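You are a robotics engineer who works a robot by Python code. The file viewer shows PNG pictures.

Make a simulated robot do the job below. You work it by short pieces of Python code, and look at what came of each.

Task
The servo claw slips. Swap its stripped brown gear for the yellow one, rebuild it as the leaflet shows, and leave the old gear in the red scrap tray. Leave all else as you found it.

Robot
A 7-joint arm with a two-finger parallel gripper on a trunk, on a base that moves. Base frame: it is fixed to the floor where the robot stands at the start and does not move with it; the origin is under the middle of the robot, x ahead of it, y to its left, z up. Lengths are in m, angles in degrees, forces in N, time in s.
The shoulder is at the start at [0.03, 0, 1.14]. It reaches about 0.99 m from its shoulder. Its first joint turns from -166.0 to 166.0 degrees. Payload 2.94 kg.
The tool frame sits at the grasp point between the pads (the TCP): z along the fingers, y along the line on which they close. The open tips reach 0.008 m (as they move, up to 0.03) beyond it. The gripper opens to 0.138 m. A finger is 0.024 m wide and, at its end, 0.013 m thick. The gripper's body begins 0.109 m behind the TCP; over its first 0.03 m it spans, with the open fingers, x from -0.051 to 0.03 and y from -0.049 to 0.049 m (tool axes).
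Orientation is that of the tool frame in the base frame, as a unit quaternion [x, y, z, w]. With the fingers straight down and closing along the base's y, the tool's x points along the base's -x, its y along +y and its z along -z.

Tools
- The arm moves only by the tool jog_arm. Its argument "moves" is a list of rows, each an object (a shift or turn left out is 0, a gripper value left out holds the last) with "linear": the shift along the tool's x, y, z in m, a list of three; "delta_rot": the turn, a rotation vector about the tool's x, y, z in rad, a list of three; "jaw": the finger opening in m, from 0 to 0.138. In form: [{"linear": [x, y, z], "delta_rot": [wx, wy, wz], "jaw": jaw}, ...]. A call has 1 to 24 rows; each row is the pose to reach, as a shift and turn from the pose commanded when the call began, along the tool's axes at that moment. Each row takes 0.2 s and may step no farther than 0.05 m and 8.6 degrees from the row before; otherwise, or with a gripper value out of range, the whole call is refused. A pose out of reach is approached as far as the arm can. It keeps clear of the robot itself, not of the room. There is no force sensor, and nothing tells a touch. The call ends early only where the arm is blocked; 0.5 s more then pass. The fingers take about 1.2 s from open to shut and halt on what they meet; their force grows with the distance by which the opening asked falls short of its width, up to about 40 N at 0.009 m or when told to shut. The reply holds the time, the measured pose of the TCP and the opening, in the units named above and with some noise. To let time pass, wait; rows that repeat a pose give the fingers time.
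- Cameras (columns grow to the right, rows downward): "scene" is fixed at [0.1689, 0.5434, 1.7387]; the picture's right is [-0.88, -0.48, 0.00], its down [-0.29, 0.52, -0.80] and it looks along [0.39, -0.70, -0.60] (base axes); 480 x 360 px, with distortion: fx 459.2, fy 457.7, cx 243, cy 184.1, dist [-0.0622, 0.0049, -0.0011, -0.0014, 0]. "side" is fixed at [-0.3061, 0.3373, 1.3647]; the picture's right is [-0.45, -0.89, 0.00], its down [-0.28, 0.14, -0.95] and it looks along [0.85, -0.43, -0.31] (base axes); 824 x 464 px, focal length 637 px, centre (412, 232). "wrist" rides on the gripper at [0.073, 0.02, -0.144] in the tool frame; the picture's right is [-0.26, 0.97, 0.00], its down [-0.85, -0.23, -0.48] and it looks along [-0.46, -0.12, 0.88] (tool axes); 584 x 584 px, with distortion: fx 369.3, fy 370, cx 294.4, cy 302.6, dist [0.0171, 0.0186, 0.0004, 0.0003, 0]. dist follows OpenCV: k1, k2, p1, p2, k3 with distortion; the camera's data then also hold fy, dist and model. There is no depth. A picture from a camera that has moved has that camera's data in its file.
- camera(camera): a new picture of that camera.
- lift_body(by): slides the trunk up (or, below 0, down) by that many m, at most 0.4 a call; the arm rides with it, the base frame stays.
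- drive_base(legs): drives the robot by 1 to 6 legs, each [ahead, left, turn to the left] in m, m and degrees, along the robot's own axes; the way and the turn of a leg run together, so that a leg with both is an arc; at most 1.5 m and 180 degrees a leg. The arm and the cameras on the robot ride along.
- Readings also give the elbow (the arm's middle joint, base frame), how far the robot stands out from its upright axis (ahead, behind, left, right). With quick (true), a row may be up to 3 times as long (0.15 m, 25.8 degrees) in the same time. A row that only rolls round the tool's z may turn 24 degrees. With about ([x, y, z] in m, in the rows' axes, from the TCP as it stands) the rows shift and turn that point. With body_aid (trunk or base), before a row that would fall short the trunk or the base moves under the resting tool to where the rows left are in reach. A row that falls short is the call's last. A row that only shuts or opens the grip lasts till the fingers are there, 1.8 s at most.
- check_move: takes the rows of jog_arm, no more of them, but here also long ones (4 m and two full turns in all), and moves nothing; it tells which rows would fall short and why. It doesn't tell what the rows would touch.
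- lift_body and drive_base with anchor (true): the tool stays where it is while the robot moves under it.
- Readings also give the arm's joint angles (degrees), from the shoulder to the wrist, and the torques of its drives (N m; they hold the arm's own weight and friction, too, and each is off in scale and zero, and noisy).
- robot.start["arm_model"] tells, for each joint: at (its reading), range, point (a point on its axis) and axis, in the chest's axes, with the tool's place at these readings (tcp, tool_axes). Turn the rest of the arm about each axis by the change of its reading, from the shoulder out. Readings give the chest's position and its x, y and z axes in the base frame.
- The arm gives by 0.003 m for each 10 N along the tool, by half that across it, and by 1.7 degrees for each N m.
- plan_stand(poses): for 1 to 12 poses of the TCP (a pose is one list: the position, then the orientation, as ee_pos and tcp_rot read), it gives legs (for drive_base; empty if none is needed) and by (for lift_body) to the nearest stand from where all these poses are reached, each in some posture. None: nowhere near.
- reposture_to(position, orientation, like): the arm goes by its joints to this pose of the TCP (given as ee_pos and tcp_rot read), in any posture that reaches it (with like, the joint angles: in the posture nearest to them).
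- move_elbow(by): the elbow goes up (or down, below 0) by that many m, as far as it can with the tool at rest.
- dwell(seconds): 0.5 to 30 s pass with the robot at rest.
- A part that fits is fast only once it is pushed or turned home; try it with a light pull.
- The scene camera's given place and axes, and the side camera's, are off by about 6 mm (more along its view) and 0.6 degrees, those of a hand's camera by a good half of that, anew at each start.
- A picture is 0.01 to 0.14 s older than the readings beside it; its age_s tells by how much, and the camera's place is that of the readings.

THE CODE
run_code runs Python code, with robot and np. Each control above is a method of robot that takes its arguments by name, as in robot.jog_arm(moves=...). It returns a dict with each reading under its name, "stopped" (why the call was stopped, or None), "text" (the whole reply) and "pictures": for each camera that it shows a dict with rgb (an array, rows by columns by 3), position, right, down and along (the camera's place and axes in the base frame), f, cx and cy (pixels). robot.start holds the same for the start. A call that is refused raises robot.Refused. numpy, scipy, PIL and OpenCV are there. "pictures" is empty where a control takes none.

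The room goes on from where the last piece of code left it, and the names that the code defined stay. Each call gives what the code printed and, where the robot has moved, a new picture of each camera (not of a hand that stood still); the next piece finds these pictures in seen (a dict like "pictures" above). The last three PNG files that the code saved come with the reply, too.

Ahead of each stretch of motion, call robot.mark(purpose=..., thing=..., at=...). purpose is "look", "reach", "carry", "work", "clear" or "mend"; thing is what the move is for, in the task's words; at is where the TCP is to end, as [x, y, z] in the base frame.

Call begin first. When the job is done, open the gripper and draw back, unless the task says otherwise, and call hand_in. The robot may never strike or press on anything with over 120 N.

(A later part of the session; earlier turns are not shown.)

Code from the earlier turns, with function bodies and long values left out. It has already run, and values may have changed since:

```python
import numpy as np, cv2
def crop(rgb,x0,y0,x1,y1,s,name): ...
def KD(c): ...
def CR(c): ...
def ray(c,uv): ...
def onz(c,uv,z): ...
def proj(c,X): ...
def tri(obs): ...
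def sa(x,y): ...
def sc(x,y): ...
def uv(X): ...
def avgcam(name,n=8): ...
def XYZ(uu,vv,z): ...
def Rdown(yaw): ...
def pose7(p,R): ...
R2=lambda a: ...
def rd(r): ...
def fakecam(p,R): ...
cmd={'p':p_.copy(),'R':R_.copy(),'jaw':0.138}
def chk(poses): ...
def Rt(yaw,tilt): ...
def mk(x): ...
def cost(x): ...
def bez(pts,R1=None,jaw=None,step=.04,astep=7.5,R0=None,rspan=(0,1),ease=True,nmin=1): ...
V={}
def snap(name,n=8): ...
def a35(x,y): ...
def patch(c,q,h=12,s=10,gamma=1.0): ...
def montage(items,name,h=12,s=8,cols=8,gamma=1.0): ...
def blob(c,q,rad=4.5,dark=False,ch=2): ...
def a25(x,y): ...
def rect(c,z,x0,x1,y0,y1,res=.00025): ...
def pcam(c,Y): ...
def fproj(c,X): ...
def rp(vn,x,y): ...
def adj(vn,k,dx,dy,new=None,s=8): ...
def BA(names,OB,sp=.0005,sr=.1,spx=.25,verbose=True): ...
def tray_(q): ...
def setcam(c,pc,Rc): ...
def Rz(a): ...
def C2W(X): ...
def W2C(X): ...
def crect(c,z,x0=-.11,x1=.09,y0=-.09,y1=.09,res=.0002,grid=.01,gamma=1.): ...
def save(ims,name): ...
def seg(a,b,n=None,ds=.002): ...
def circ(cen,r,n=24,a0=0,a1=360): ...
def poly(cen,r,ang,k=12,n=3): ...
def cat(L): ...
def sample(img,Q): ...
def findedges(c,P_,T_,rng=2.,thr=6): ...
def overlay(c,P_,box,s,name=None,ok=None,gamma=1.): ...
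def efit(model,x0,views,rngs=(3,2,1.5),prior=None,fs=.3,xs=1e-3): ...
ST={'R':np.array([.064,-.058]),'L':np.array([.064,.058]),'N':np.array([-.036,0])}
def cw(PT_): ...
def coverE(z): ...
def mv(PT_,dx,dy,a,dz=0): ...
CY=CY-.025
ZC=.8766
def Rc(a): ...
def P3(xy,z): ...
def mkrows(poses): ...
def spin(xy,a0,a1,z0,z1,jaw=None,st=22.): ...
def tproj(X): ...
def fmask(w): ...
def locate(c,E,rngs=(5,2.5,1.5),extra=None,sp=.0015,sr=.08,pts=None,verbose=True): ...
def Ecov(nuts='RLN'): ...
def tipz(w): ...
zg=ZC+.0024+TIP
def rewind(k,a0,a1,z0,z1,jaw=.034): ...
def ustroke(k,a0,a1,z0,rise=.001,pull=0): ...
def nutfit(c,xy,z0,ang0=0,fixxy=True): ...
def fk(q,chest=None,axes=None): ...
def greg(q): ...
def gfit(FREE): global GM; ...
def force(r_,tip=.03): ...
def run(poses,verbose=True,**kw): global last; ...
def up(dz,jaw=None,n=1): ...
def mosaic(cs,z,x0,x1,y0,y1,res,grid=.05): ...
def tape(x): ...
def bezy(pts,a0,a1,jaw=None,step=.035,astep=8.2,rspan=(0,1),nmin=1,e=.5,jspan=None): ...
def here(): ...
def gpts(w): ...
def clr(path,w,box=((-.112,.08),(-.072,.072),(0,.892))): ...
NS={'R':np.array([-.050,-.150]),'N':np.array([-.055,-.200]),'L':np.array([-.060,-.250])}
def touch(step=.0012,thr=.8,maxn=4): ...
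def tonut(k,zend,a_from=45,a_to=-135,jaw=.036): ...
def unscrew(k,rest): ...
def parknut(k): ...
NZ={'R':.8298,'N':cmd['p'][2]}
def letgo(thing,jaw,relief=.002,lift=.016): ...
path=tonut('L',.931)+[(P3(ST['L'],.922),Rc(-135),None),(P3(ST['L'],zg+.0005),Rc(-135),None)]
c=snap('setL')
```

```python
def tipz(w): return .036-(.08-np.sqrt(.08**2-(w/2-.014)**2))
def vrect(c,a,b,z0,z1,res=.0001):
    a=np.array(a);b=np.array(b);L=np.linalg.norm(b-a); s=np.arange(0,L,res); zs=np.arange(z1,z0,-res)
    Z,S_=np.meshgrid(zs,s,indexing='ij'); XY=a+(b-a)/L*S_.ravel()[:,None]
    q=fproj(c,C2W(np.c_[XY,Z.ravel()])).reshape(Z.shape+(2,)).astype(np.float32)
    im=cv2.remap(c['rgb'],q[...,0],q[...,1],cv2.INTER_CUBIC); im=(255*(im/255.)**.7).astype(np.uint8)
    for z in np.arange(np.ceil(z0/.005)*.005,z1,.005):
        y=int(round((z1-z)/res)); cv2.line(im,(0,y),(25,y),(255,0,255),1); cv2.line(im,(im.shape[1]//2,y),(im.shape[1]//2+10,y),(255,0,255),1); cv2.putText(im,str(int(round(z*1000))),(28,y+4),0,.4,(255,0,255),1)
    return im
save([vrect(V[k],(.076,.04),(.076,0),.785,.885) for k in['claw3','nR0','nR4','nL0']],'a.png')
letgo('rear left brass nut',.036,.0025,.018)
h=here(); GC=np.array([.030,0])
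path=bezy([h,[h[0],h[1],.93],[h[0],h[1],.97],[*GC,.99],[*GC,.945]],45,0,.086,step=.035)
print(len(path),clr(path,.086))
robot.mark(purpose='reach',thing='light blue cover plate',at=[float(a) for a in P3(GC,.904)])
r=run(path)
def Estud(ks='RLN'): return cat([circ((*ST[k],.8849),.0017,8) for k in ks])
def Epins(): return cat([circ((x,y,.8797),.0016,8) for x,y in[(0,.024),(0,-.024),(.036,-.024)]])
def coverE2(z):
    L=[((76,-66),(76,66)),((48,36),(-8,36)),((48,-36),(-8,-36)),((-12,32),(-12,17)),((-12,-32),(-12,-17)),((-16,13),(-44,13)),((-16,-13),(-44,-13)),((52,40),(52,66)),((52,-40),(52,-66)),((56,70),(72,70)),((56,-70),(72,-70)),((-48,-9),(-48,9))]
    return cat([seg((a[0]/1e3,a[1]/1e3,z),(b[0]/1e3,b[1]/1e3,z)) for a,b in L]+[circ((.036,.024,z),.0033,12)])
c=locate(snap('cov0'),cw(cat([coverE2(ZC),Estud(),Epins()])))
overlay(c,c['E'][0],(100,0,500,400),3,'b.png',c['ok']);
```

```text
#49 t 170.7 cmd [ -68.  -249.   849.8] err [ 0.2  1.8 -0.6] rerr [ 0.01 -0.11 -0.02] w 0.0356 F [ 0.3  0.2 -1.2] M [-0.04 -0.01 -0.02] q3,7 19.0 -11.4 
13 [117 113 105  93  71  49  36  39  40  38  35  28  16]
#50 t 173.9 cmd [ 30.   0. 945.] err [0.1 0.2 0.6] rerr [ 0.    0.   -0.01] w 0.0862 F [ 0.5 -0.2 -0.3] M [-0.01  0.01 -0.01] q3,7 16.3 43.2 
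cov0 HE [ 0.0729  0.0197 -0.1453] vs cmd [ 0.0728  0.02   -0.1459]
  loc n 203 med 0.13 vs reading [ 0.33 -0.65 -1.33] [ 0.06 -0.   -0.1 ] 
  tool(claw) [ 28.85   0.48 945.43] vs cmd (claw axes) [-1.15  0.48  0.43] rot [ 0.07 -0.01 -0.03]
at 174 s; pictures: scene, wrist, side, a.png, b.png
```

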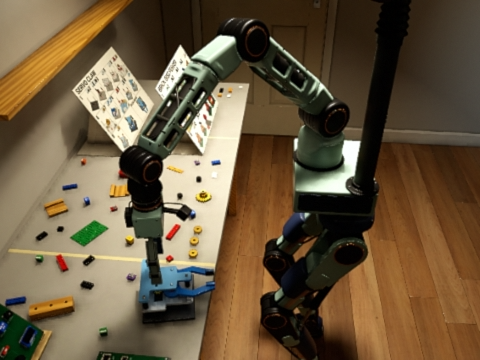

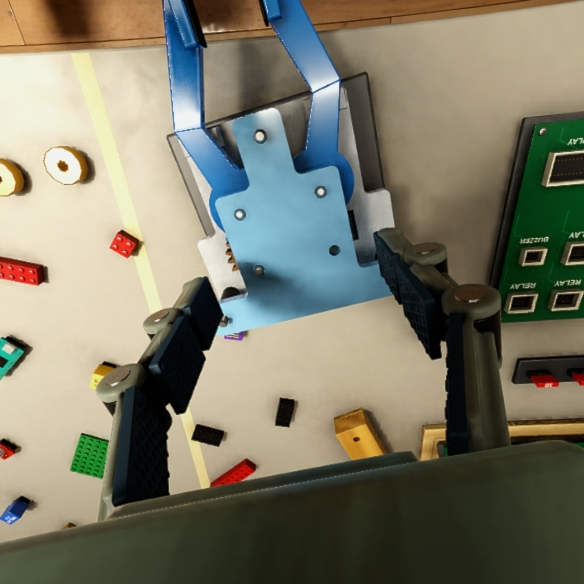

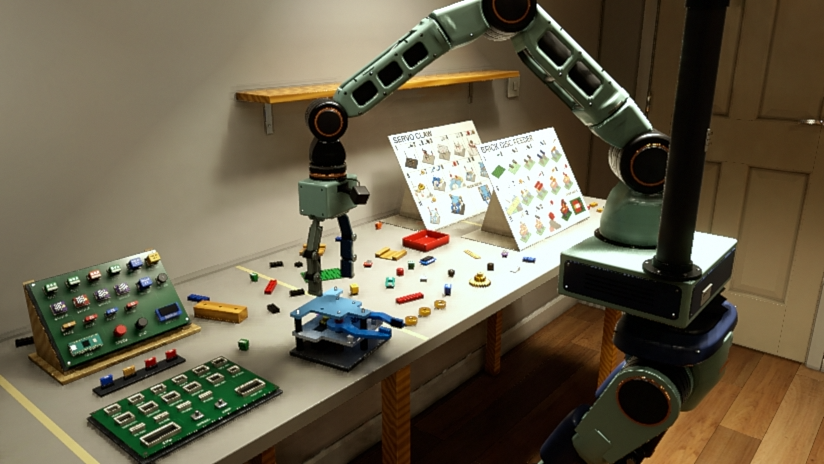

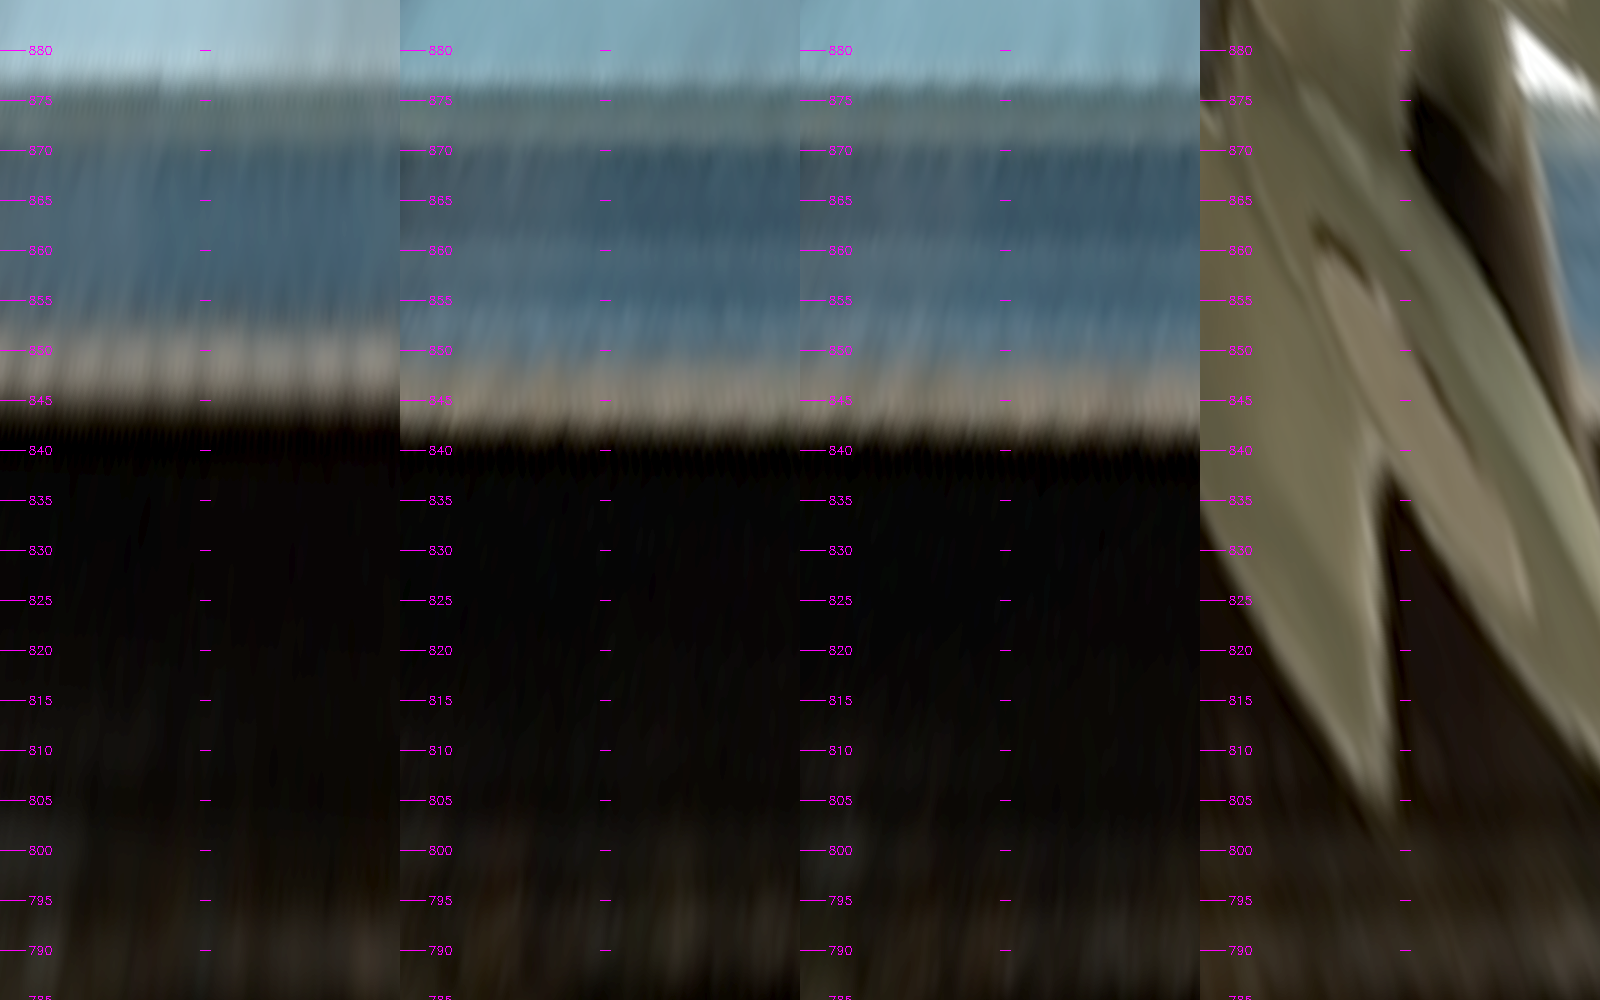

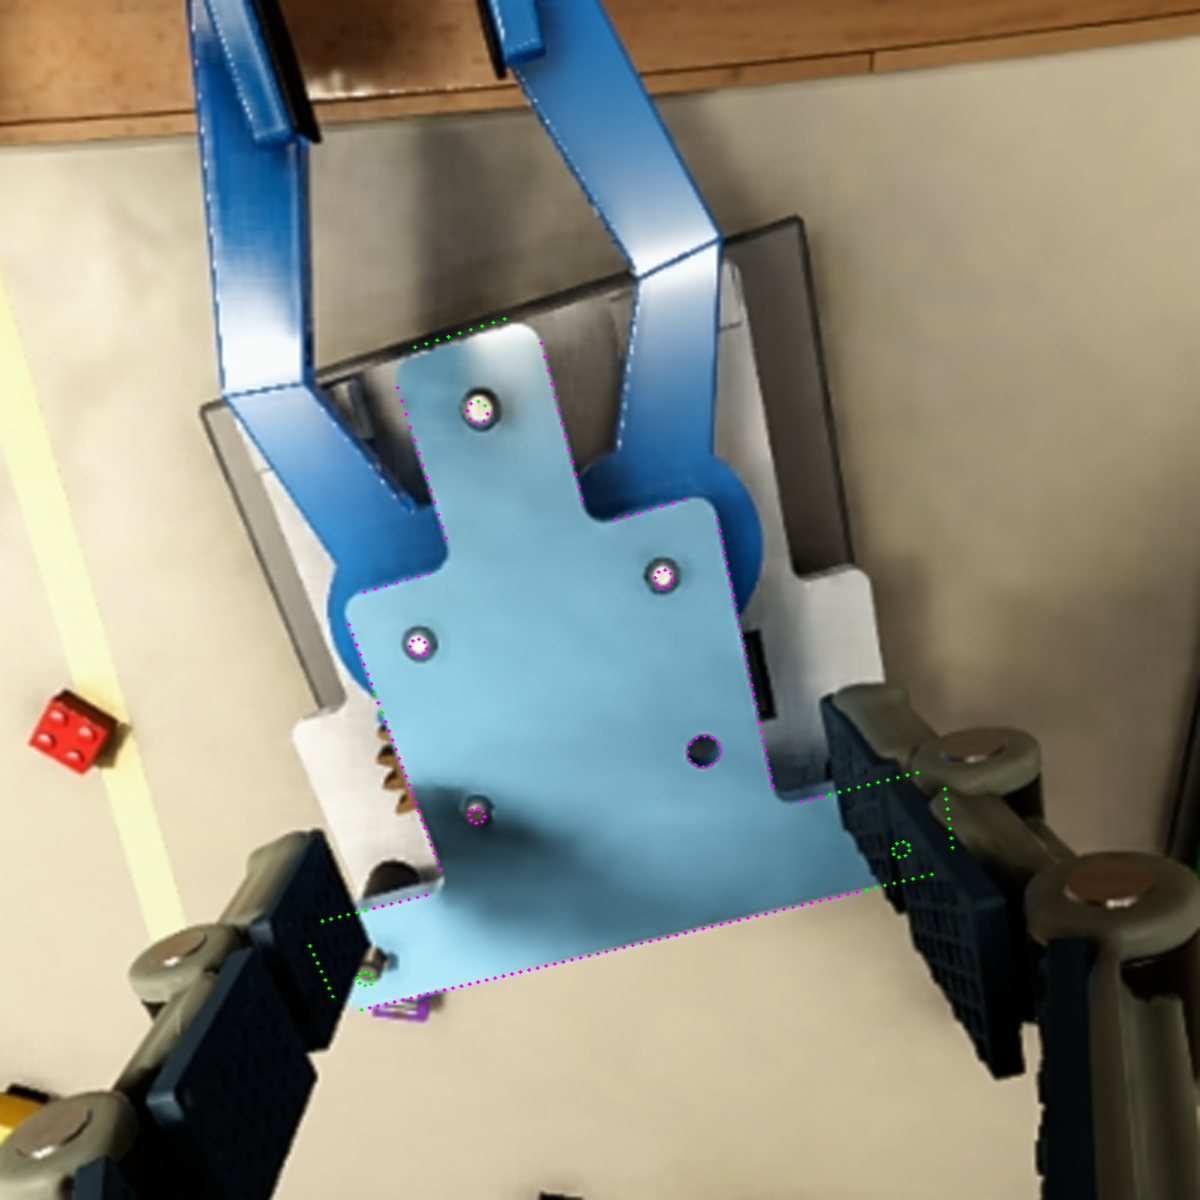

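```python
def sync(c,g=1.0,z=True):
    e=c['err'].copy()*g
    if not z: e[2]=0
    cmd['p']=cmd['p']+e
sync(c,.7)
ZGC=.9037
def line(p1,a,jaw=None,n=3,e=.7):
    p0=here(); p1=np.array(p1,float); t=np.arange(1,n+1)/n; f=(1-e)*t+e*(1-(1-t)**2)
    return [(C2W(p0+(p1-p0)*fi),Rc(a),jaw) for fi in f]
r=run(line([*GC,ZGC],0,.082,4))
ECV=cw(cat([coverE2(ZC),Estud(),Epins()]))
c=locate(snap('cov1'),ECV)
if abs(force(r)[0][2])<2 and np.abs(c['err']).max()<.0015:
    r=run(up(0,.058)); c=locate(snap('cov2'),ECV)
overlay(c,c['E'][0],(100,50,500,400),3,'b.png',c['ok']);
crop(avgcam('side')['rgb'],280,260,400,350,10,'a.png')
```

```text
#51 t 175.2 cmd [ 30.    0.  903.7] err [-0.1 -0.2 -0.8] rerr [0.  0.  0.1] w 0.0819 F [ 0.1  0.4 -1.4] M [-0.01 -0.02  0.  ] q3,7 16.8 44.7 
cov1 HE [ 0.0718  0.0186 -0.1444] vs cmd [ 0.0719  0.0183 -0.1436]
  loc n 186 med 0.118 vs reading [-0.82  0.13 -2.14] [ 0.02  0.03 -0.03] 
  tool(claw) [ 29.26  -0.08 901.05] vs cmd (claw axes) [-0.74 -0.08 -2.65] rot [-0.01  0.03  0.06]
at 175 s; pictures: scene, wrist, side, b.png, a.png
```

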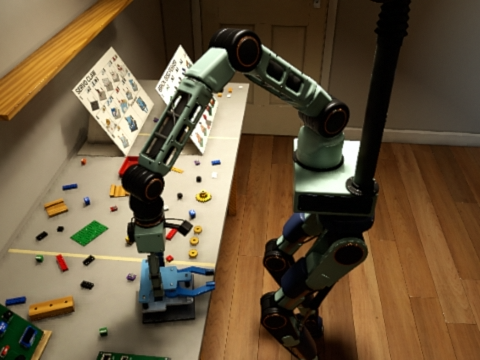

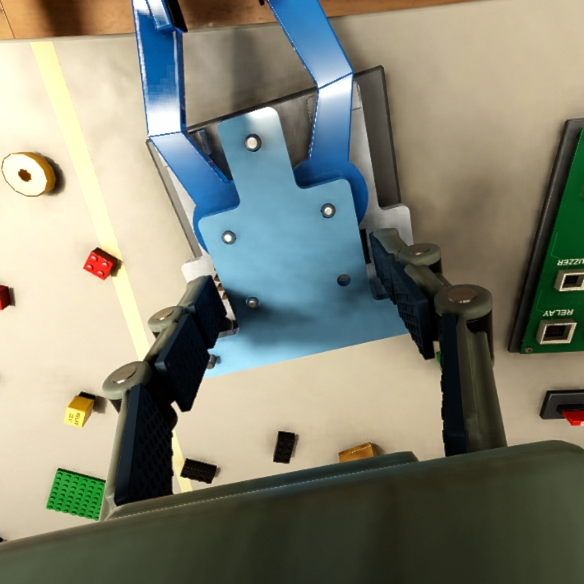

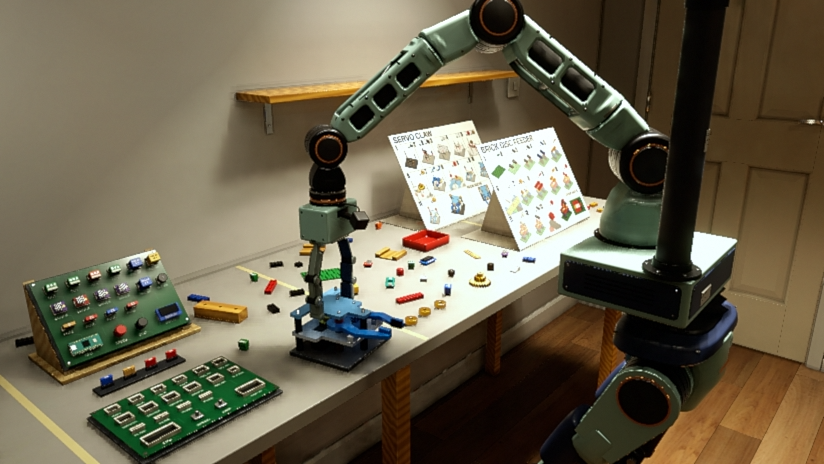

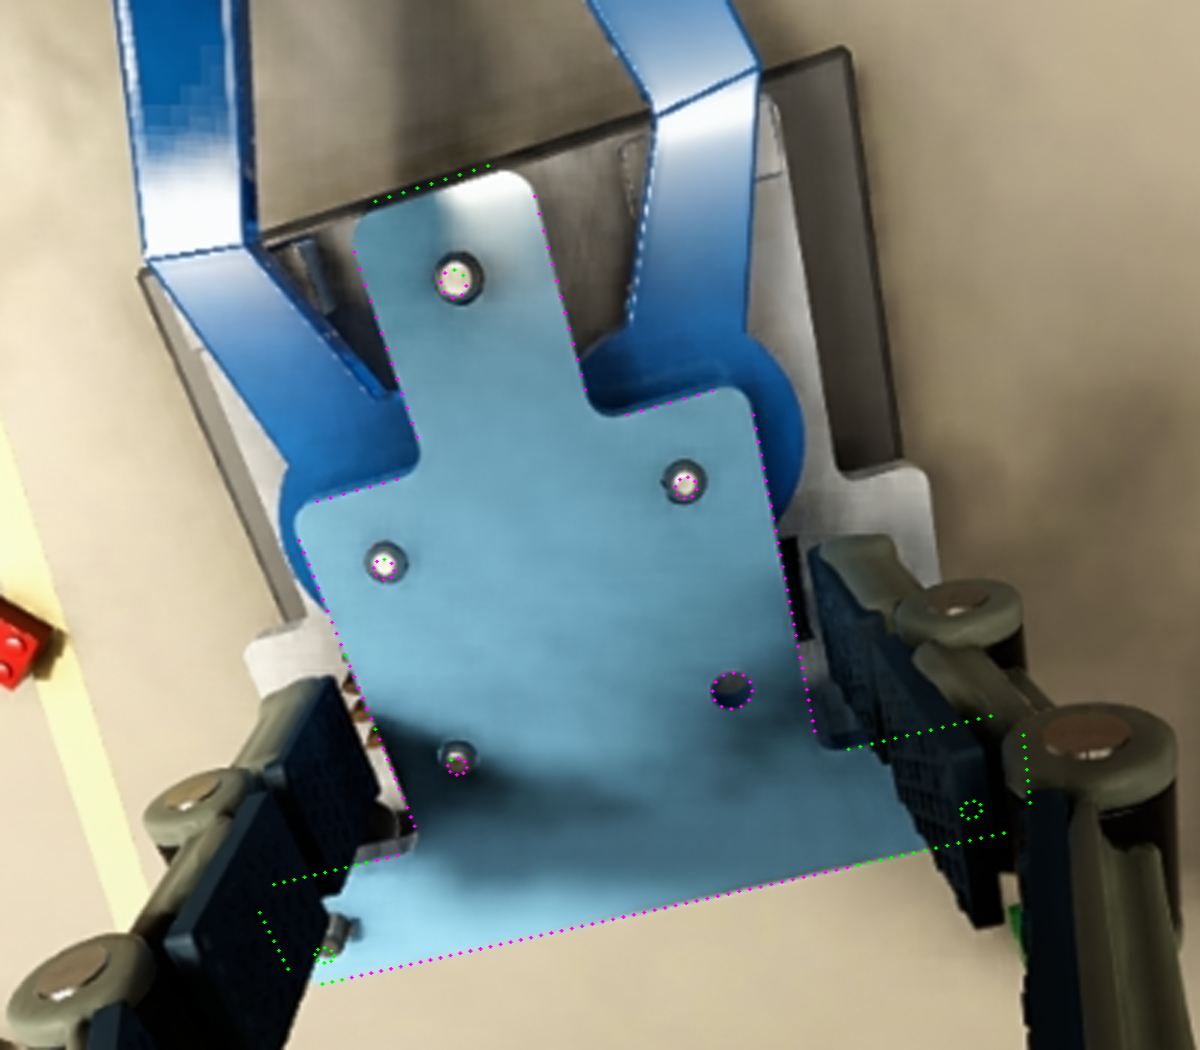

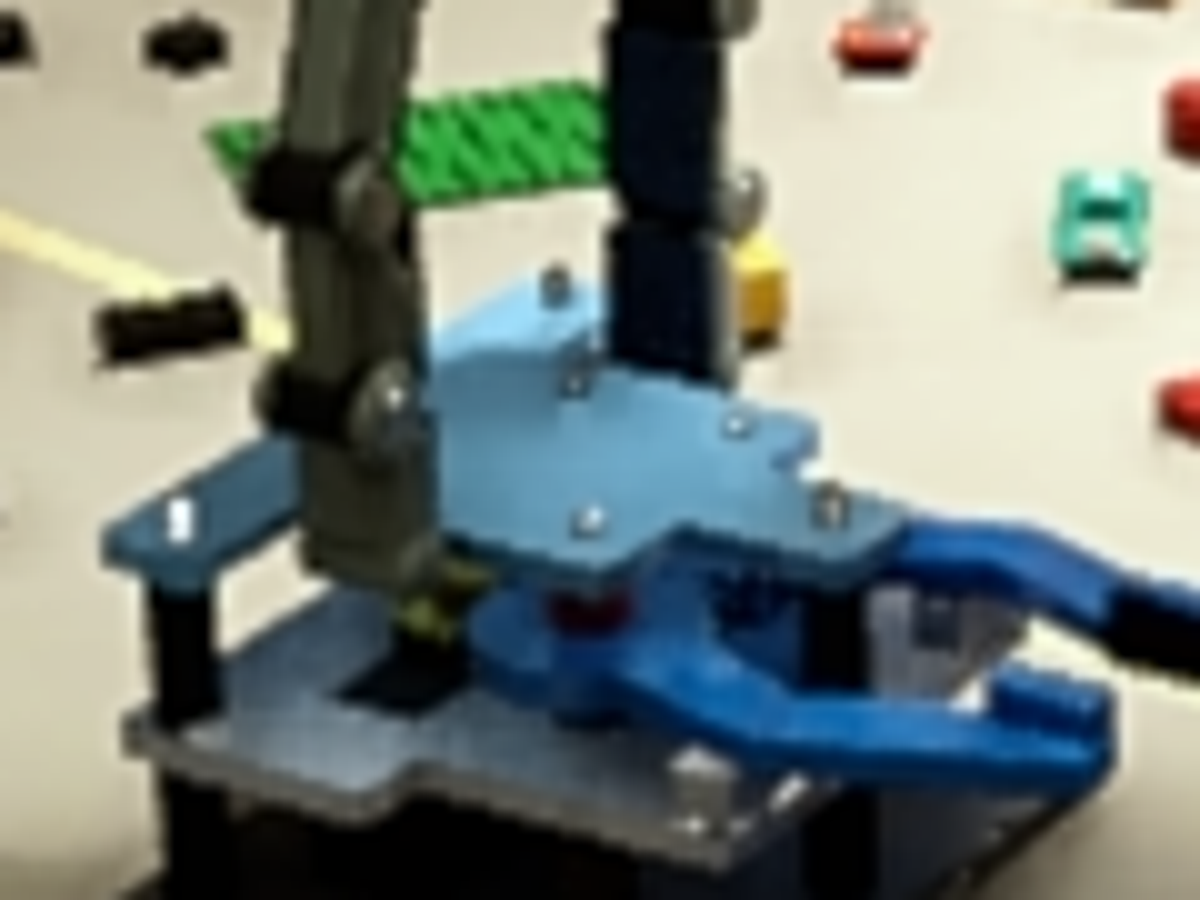

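```python
def Etops(ks='RLN',pins='LRG',n=16):
    PN={'L':(0,.024),'R':(0,-.024),'G':(.036,-.024)}
    return cat([circ((*ST[k],.8849),.0019,n) for k in ks]+[circ((*PN[k],.8797),.0016,n) for k in pins])
it=[]
for vn in ['claw1','claw2','claw3','nN0','nL0','cov0','cov1']:
    cc=locate(dict(V[vn]),cw(Etops()),rngs=(2.5,1.5,1.5)); print(vn,'^ ee',np.round(W2C(cc['p'])*1000,1))
    if vn in('cov0','cov1','nN0'):
        for X in [(*ST['N'],.8849),(*ST['R'],.8849),(0,.024,.8797),(0,-.024,.8797),(.036,-.024,.8797),(.036,.024,.8766)]: it.append((vn,cc,fproj(cc,C2W(X))))
montage(it,'a.png',h=12,s=10,cols=6)
```

```text
loc n 95 med 0.135 vs reading [-0.26 -0.61  0.56] [-0.    0.    0.01] 
  tool(claw) [ 56.11 -24.68 965.24] vs cmd (claw axes) [-2.16 -1.    0.24] rot [-0.07 -0.04  0.2 ]
claw1 ^ ee [ 56.3 -24.1 965.5]
  loc n 96 med 0.118 vs reading [0.79 0.88 0.93] [-0.    0.   -0.02] 
  tool(claw) [ 65.96 -52.38 955.27] vs cmd (claw axes) [-1.03 -0.82  0.27] rot [-0.11  0.3  -0.15]
claw2 ^ ee [ 65.1 -52.2 954. ]
  loc n 90 med 0.135 vs reading [-0.41  0.07  0.43] [-0.02  0.01 -0.06] 
  tool(claw) [ 68.48 -59.7  938.07] vs cmd (claw axes) [-0.9  -0.94  0.07] rot [0.03 0.22 0.24]
claw3 ^ ee [ 67.4 -60.9 937.2]
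  loc n 77 med 0.264 vs reading [0.62 1.32 0.34] [ 0.   -0.   -0.01] 
  tool(claw) [-36.42  -0.06 914.79] vs cmd (claw axes) [-0.42 -0.06 -0.21] rot [ 0.21 -0.02 -0.13]
nN0 ^ ee [-37.1   0.6 915.1]
  loc n 45 med 0.128 vs reading [-0.29  0.64 -0.19] [0. 0. 0.] 
  tool(claw) [ 63.43  58.54 915.83] vs cmd (claw axes) [-0.57  0.54  0.33] rot [0.13 0.18 0.22]
nL0 ^ ee [ 63.2  58.2 916.2]
  loc n 63 med 0.15 vs reading [ 0.58 -0.45  0.  ] [0.   0.   0.01] 
  tool(claw) [ 29.17   0.5  946.77] vs cmd (claw axes) [-0.83  0.5   1.77] rot [0.03 0.02 0.08]
cov0 ^ ee [ 30.1   0.2 945.6]
  loc n 64 med 0.137 vs reading [-0.48  0.34 -0.99] [0.   0.01 0.03] 
  tool(claw) [ 29.66  -0.1  902.2 ] vs cmd (claw axes) [-0.34 -0.1  -1.5 ] rot [-0.04  0.02  0.12]
cov1 ^ ee [ 29.9  -0.2 902.9]
at 175 s; pictures: a.png
```

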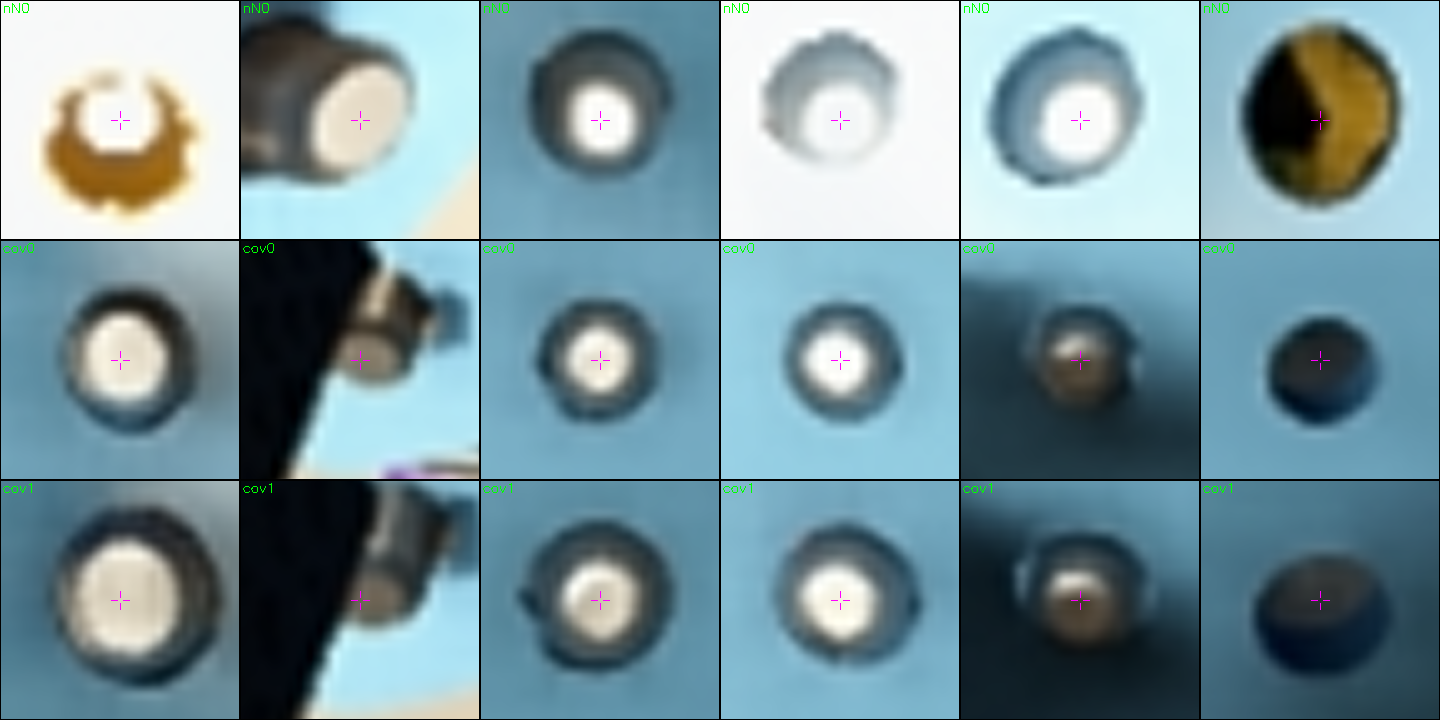

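```python
p=cmd['p']+Rz(CY)@np.array([.0003,0,.0017])
r=run([(p,cmd['R'],None),(p,cmd['R'],None),(p,cmd['R'],.058)])
def coverE2(z):
    L=[((76,-66),(76,66)),((48,36),(-8,36)),((48,-36),(-8,-36)),((-12,32),(-12,17)),((-12,-32),(-12,-17)),((-16,13),(-42,13)),((-16,-13),(-42,-13)),((52,40),(52,66)),((52,-40),(52,-66)),((56,70),(72,70)),((56,-70),(72,-70)),((-46,-9),(-46,9))]
    return cat([seg((a[0]/1e3,a[1]/1e3,z),(b[0]/1e3,b[1]/1e3,z)) for a,b in L]+[circ((.036,.024,z),.0033,12)])
ECV=cw(cat([coverE2(ZC),Etops()]))
c=locate(snap('cov2'),ECV); locate(dict(c),cw(Etops()),rngs=(2.5,1.5,1.5))
overlay(c,c['E'][0],(100,50,500,400),3,'b.png',c['ok']);
crop(avgcam('side')['rgb'],280,260,400,350,10,'a.png')
```

```text
#52 t 176.2 cmd [ 30.3   0.  905.4] err [ 0.3 -1.  -0.9] rerr [ 0.11 -0.03  0.1 ] w 0.072 F [ 0.1  0.6 -0.9] M [-0.03 -0.   -0.02] q3,7 16.9 44.7 
cov2 HE [ 0.0717  0.0212 -0.1444] vs cmd [ 0.0716  0.0199 -0.1435]
  loc n 175 med 0.177 vs reading [ 0.57 -1.18 -0.55] [ 0.02 -0.    0.03] 
  tool(claw) [ 30.03  -0.05 904.08] vs cmd (claw axes) [-0.27 -0.05 -1.32] rot [0.13 0.09 0.01]
  loc n 61 med 0.279 vs reading [ 0.85 -1.22  0.09] [-0.    0.01  0.04] 
  tool(claw) [ 30.24  -0.23 904.72] vs cmd (claw axes) [-0.06 -0.23 -0.68] rot [0.12 0.12 0.02]
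at 176 s; pictures: scene, wrist, side, b.png, a.png
```

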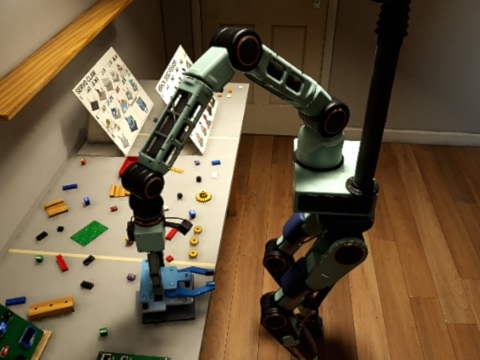

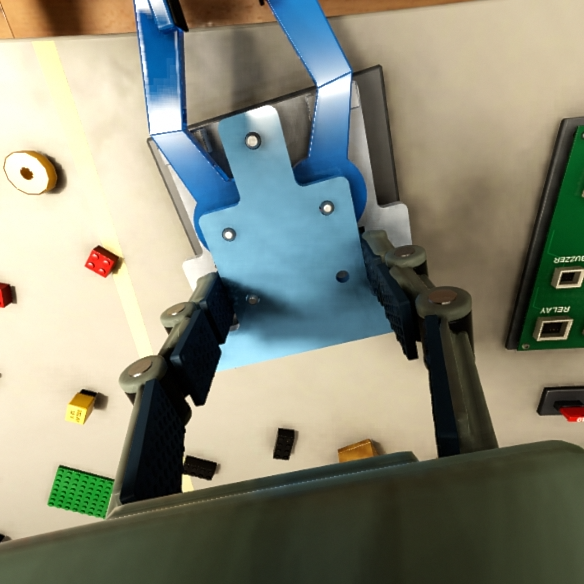

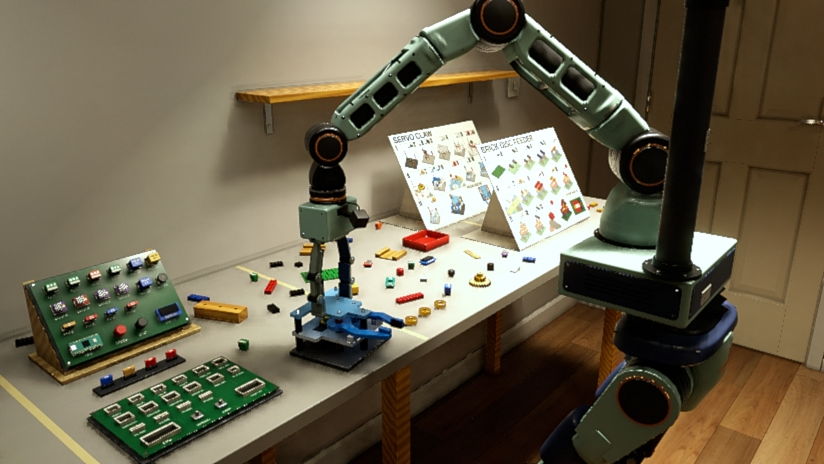

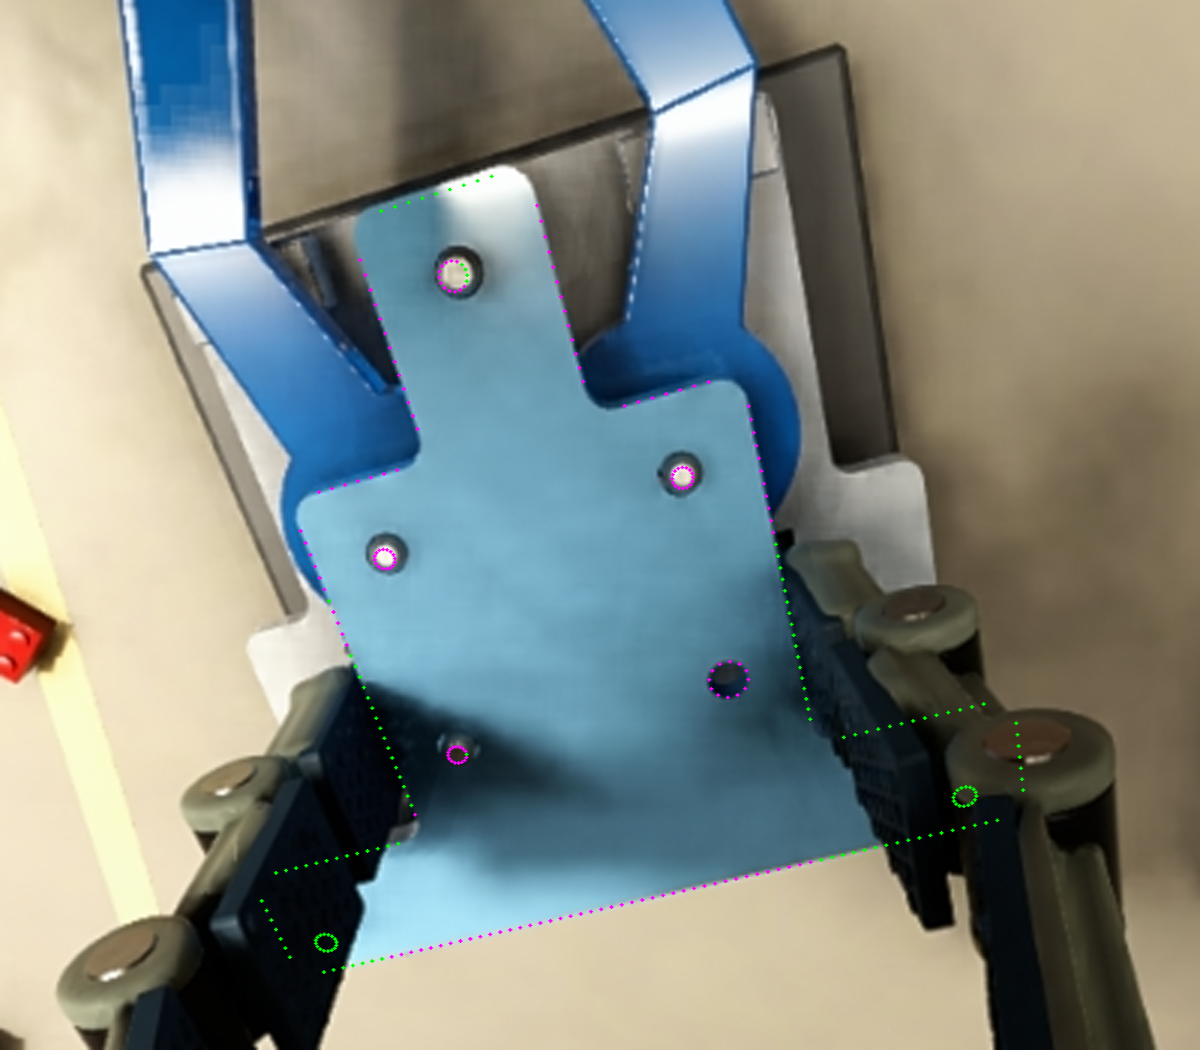

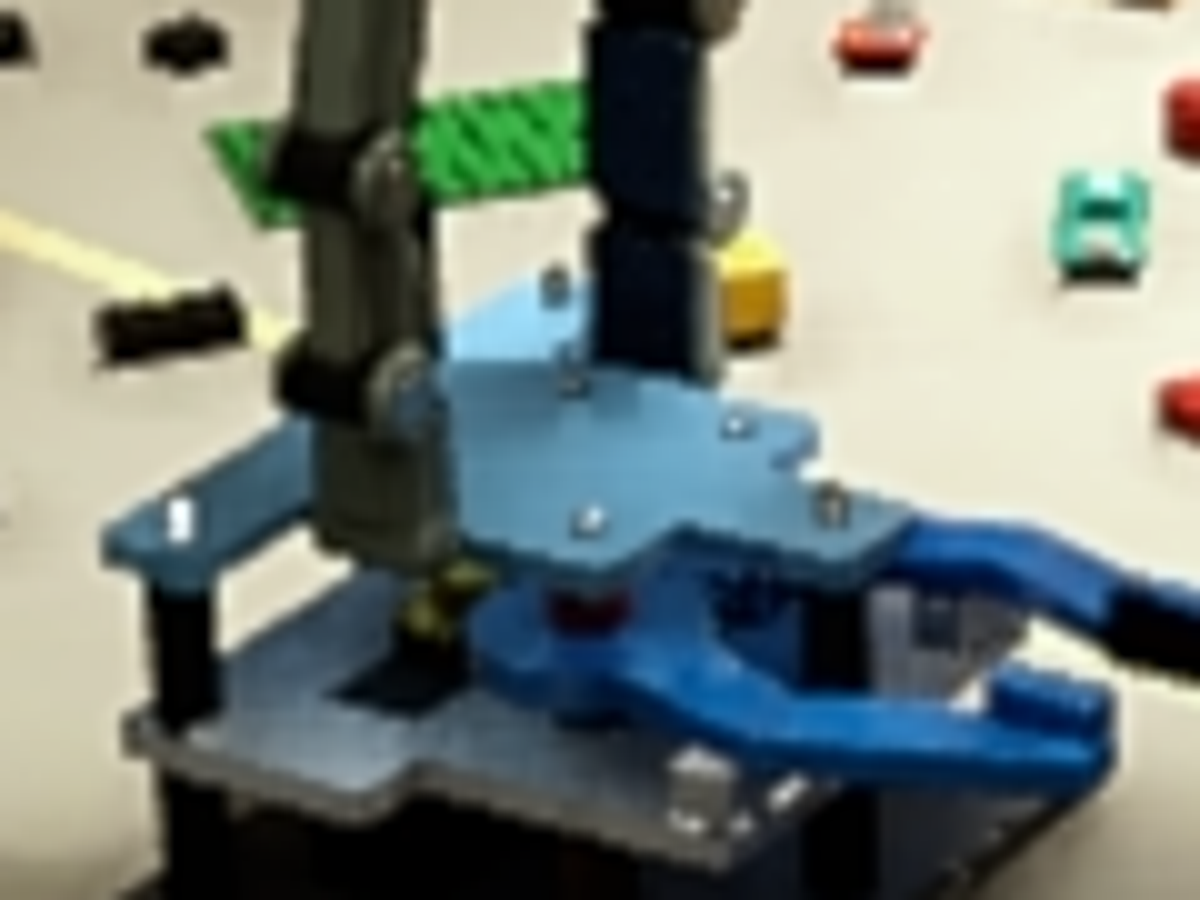

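```python
robot.mark(purpose='carry',thing='light blue cover plate',at=[float(a) for a in P3(GC+[.13,-.145],.8275)])
r=run(up(.007,n=3))
if abs(force(r)[0][2])<6:
    r=run(up(.017,n=3))
c=snap('cov3')
overlay(c,None,(100,50,500,400),3,'b.png');
crop(avgcam('side')['rgb'],280,260,400,350,10,'a.png')
```

```text
#53 t 177.1 cmd [ 30.3   0.  912.4] err [0.  0.4 0.9] rerr [0.  0.  0.1] w 0.072 F [-0.4  0.3 -1.8] M [-0.05 -0.09 -0.02] q3,7 17.0 44.5 
#54 t 178.1 cmd [ 30.3   0.  929.4] err [ 0.5  0.3 -1.4] rerr [0.  0.  0.1] w 0.072 F [ 0.2  0.2 -1.2] M [-0.01 -0.03  0.01] q3,7 17.4 44.2 
cov3 HE [ 0.0727  0.0194 -0.145 ] vs cmd [ 0.0722  0.0196 -0.1436]
at 178 s; pictures: scene, wrist, side, b.png, a.png
```

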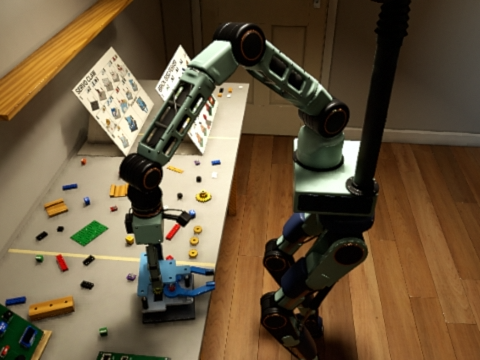

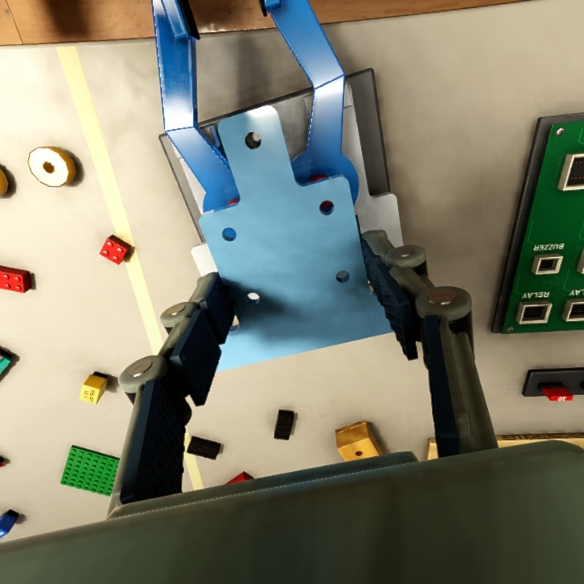

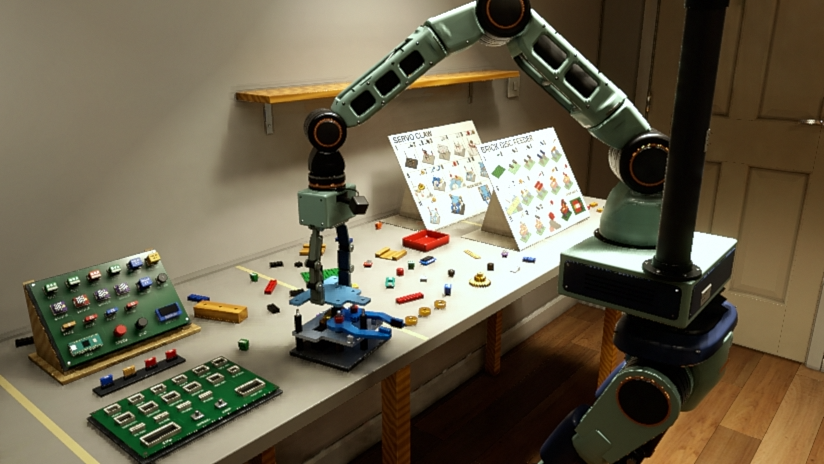

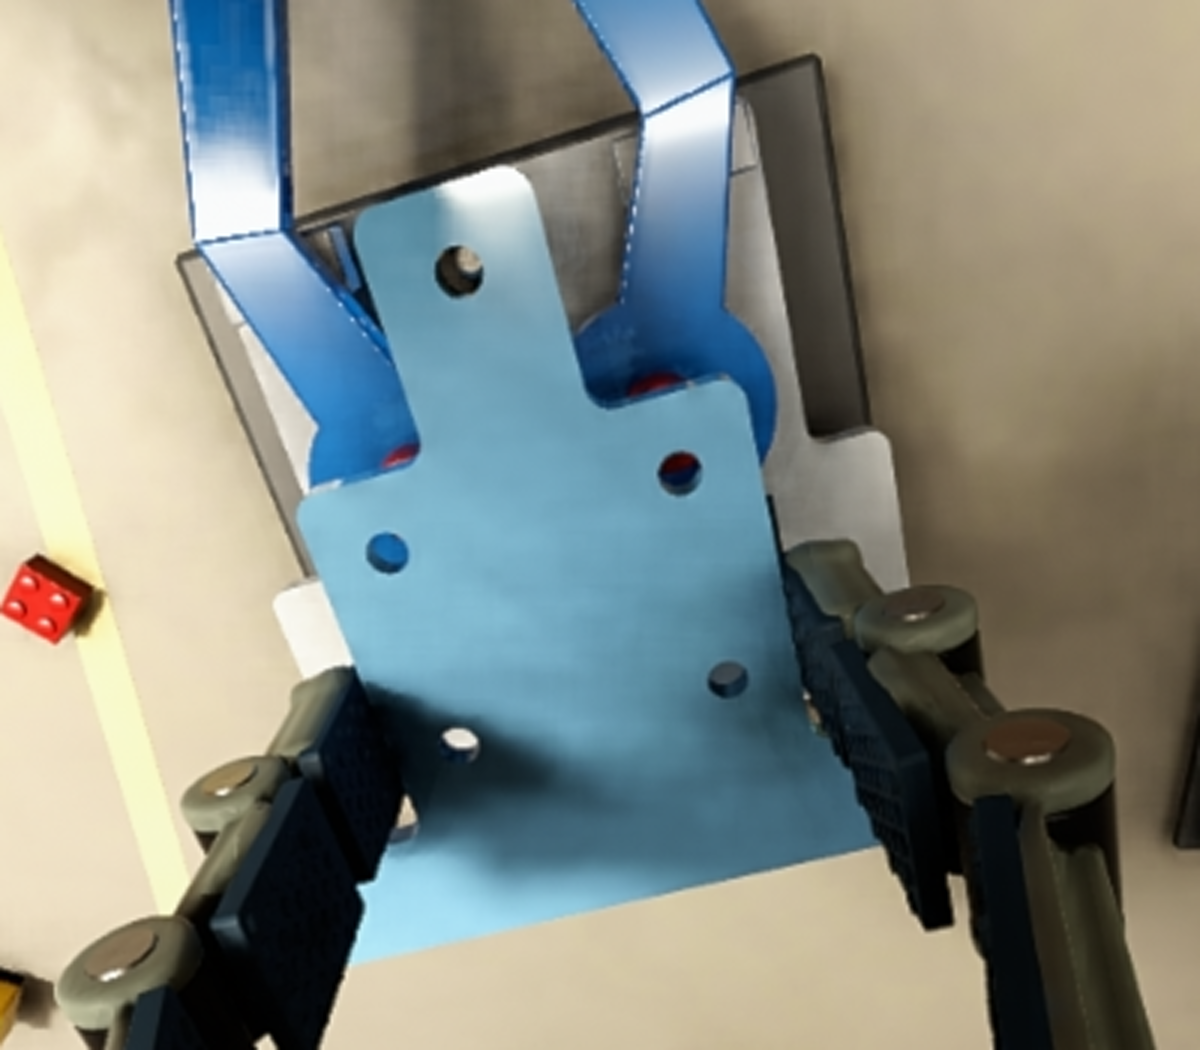

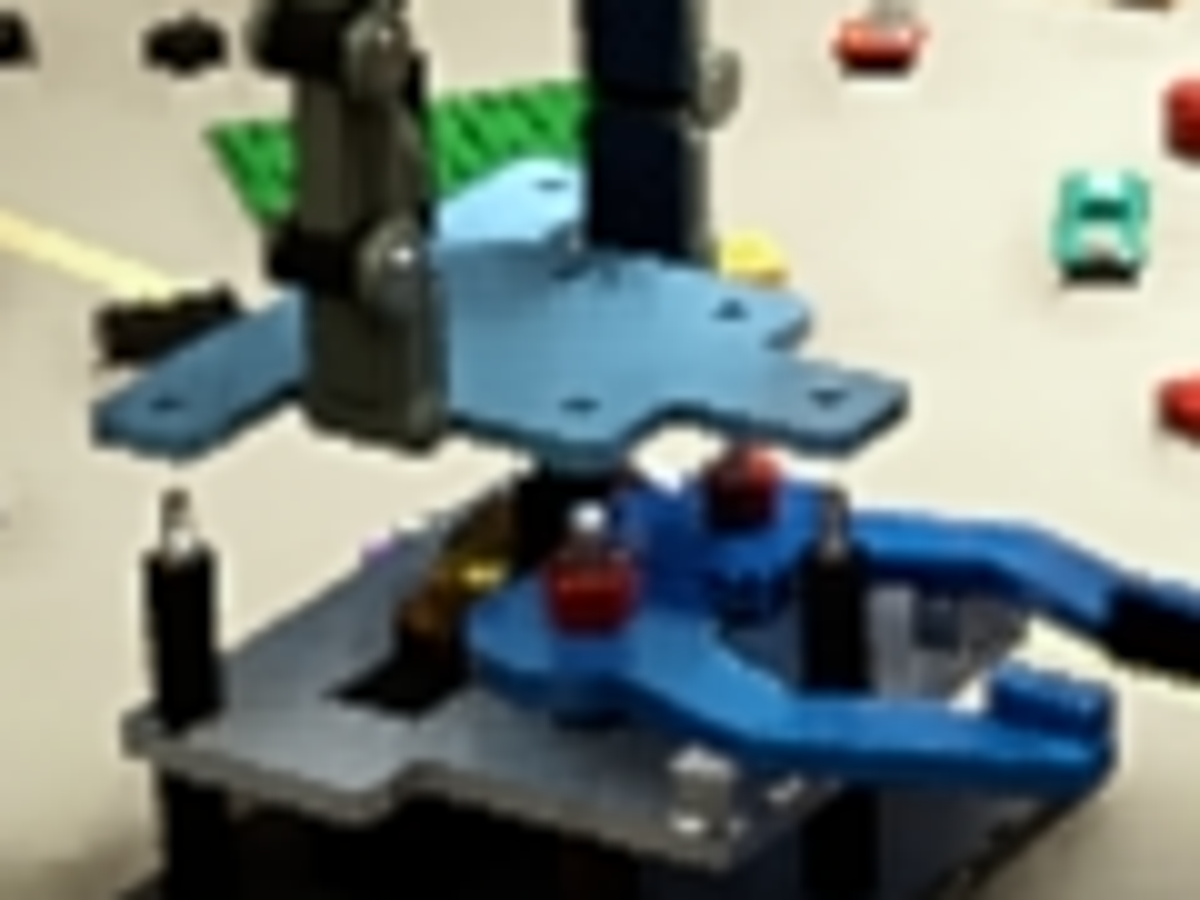

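```python
CS=np.array([.156,-.146]); h=here()
path=bezy([h,h+[.01,-.02,.02],[*CS,.98],[*CS,.91],[*CS,.87],[*CS,.840]],0,0,step=.03)+[(P3(CS,.835),Rc(0),None),(P3(CS,.8315),Rc(0),None)]
cp_=np.array([(x-.03,y,0) for x,y in[(-.047,.013),(-.047,-.013),(-.012,.036),(-.012,-.036),(.052,.07),(.076,.07),(.052,-.07),(.076,-.07),(.03,.055),(.076,0)]])
for p,R,j in path:
    X=W2C(p)+cp_-[0,0,.034]; print(int(1000*np.linalg.norm(np.maximum(0,np.maximum(np.array([-.112,-.072,0])-X,X-np.array([.08,.072,.886]))),axis=1).min()),end=' ')
r=run(path)
if force(r)[0][2]<.3: print(touch(.0015,thr=.3,maxn=5))
c=snap('cov4'); ZCS=cmd['p'][2]
```

```text
15 21 25 27 27 23 18 34 45 50 50 50 50 50 #55 t 181.4 cmd [ 156.  -146.   831.5] err [-0.4 -0.5  0.4] rerr [ 0.01 -0.36 -0.01] w 0.072 F [-0.1 -0.1 -0.8] M [ 0.03 -0.03 -0.01] q3,7 13.8 25.1 
#56 t 182.1 cmd [ 156. -146.  830.] err [ 0.5 -0.1  0.6] rerr [ 0.01 -0.36 -0.01] w 0.072 F [-0.5 -0.2  0.3] M [ 0.03 -0.    0.06] q3,7 13.7 25.0 
#57 t 182.6 cmd [ 156.  -146.   828.5] err [ 0.8 -0.7  0.5] rerr [ 0.01 -0.36 -0.01] w 0.072 F [-0.2 -0.1 -0.1] M [0.01 0.02 0.05] q3,7 13.7 25.0 
#58 t 183.1 cmd [ 156. -146.  827.] err [ 1.  -0.7  1.1] rerr [ 0.01 -0.36 -0.01] w 0.072 F [-0.1  0.4  0.1] M [0.05 0.   0.02] q3,7 13.7 25.1 
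#59 t 183.4 cmd [ 156.  -146.   825.5] err [ 1.  -0.7  2.6] rerr [ 0.01 -0.36 -0.01] w 0.072 F [-0.6 -0.1  3.6] M [-0.02 -0.03 -0.11] q3,7 13.6 25.0 
True
cov4 HE [ 0.0735  0.0207 -0.1443] vs cmd [ 0.0734  0.02   -0.1464]
at 183 s; pictures: scene, wrist, side
```

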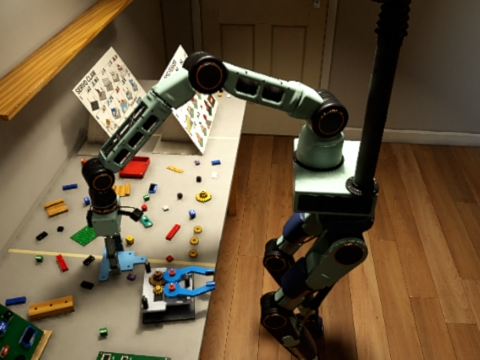

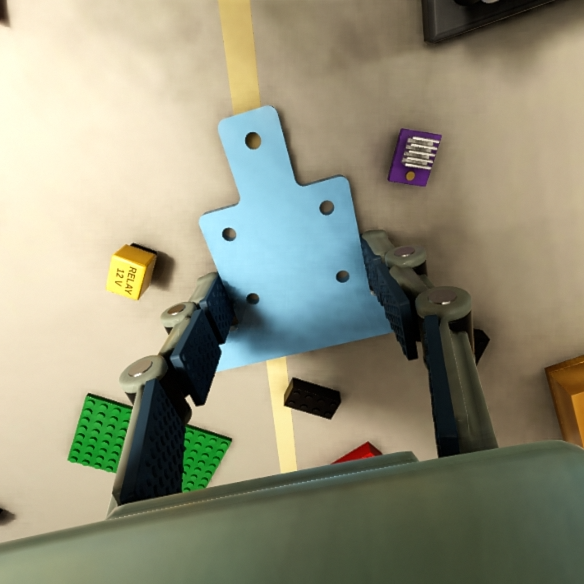

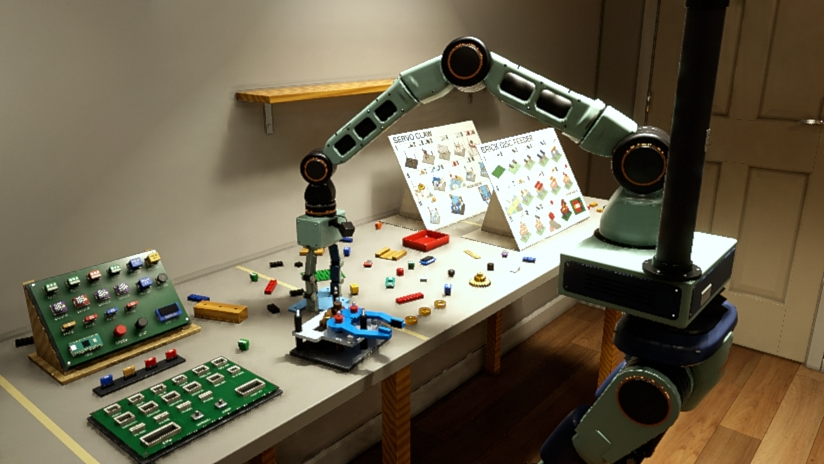

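```python
letgo('light blue cover plate',.083,.001,.014)
h=here()
path=bezy([h,[h[0],h[1],.92],[.14,-.11,.96],[.085,-.045,.945]],0,0,.083)
print(clr(path,.083,box=((-.112,.08),(-.072,.072),(0,.886))))
robot.mark(purpose='reach',thing='right red spacer',at=[float(a) for a in P3((0,-.024),.90)])
r=run(path); c=locate(snap('in1',12),cw(Etops()),rngs=(4,2,1.5))
overlay(c,c['E'][0],(120,0,480,300),4,'a.png',c['ok']);
save(crect(c,.862,x0=-.06,x1=.085,y0=-.075,y1=.075,res=.000125),'b.png')
```

```text
#60 t 184.8 cmd [ 156.  -146.   839.5] err [-0.3  0.3 -0.4] rerr [ 0.01 -0.36 -0.01] w 0.0833 F [ 0.3  0.2 -0.5] M [0.01 0.   0.03] q3,7 13.8 25.0 
[61 59 55 44 34 26 23]
#61 t 186.7 cmd [ 85. -45. 945.] err [0.3 0.8 0.3] rerr [-0.1  -0.33 -0.01] w 0.0833 F [-0.1 -0.2  0.3] M [-0.01 -0.01 -0.01] q3,7 17.3 37.1 
in1 HE [ 0.0751  0.0177 -0.1447] vs cmd [ 0.0756  0.0187 -0.1445]
  loc n 76 med 0.258 vs reading [ 0.99  1.83 -0.81] [-0.   -0.01 -0.03] 
  tool(claw) [ 84.03 -44.32 945.11] vs cmd (claw axes) [-0.97  0.68  0.11] rot [-0.05 -0.4  -0.01]
at 187 s; pictures: scene, wrist, side, a.png, b.png
```

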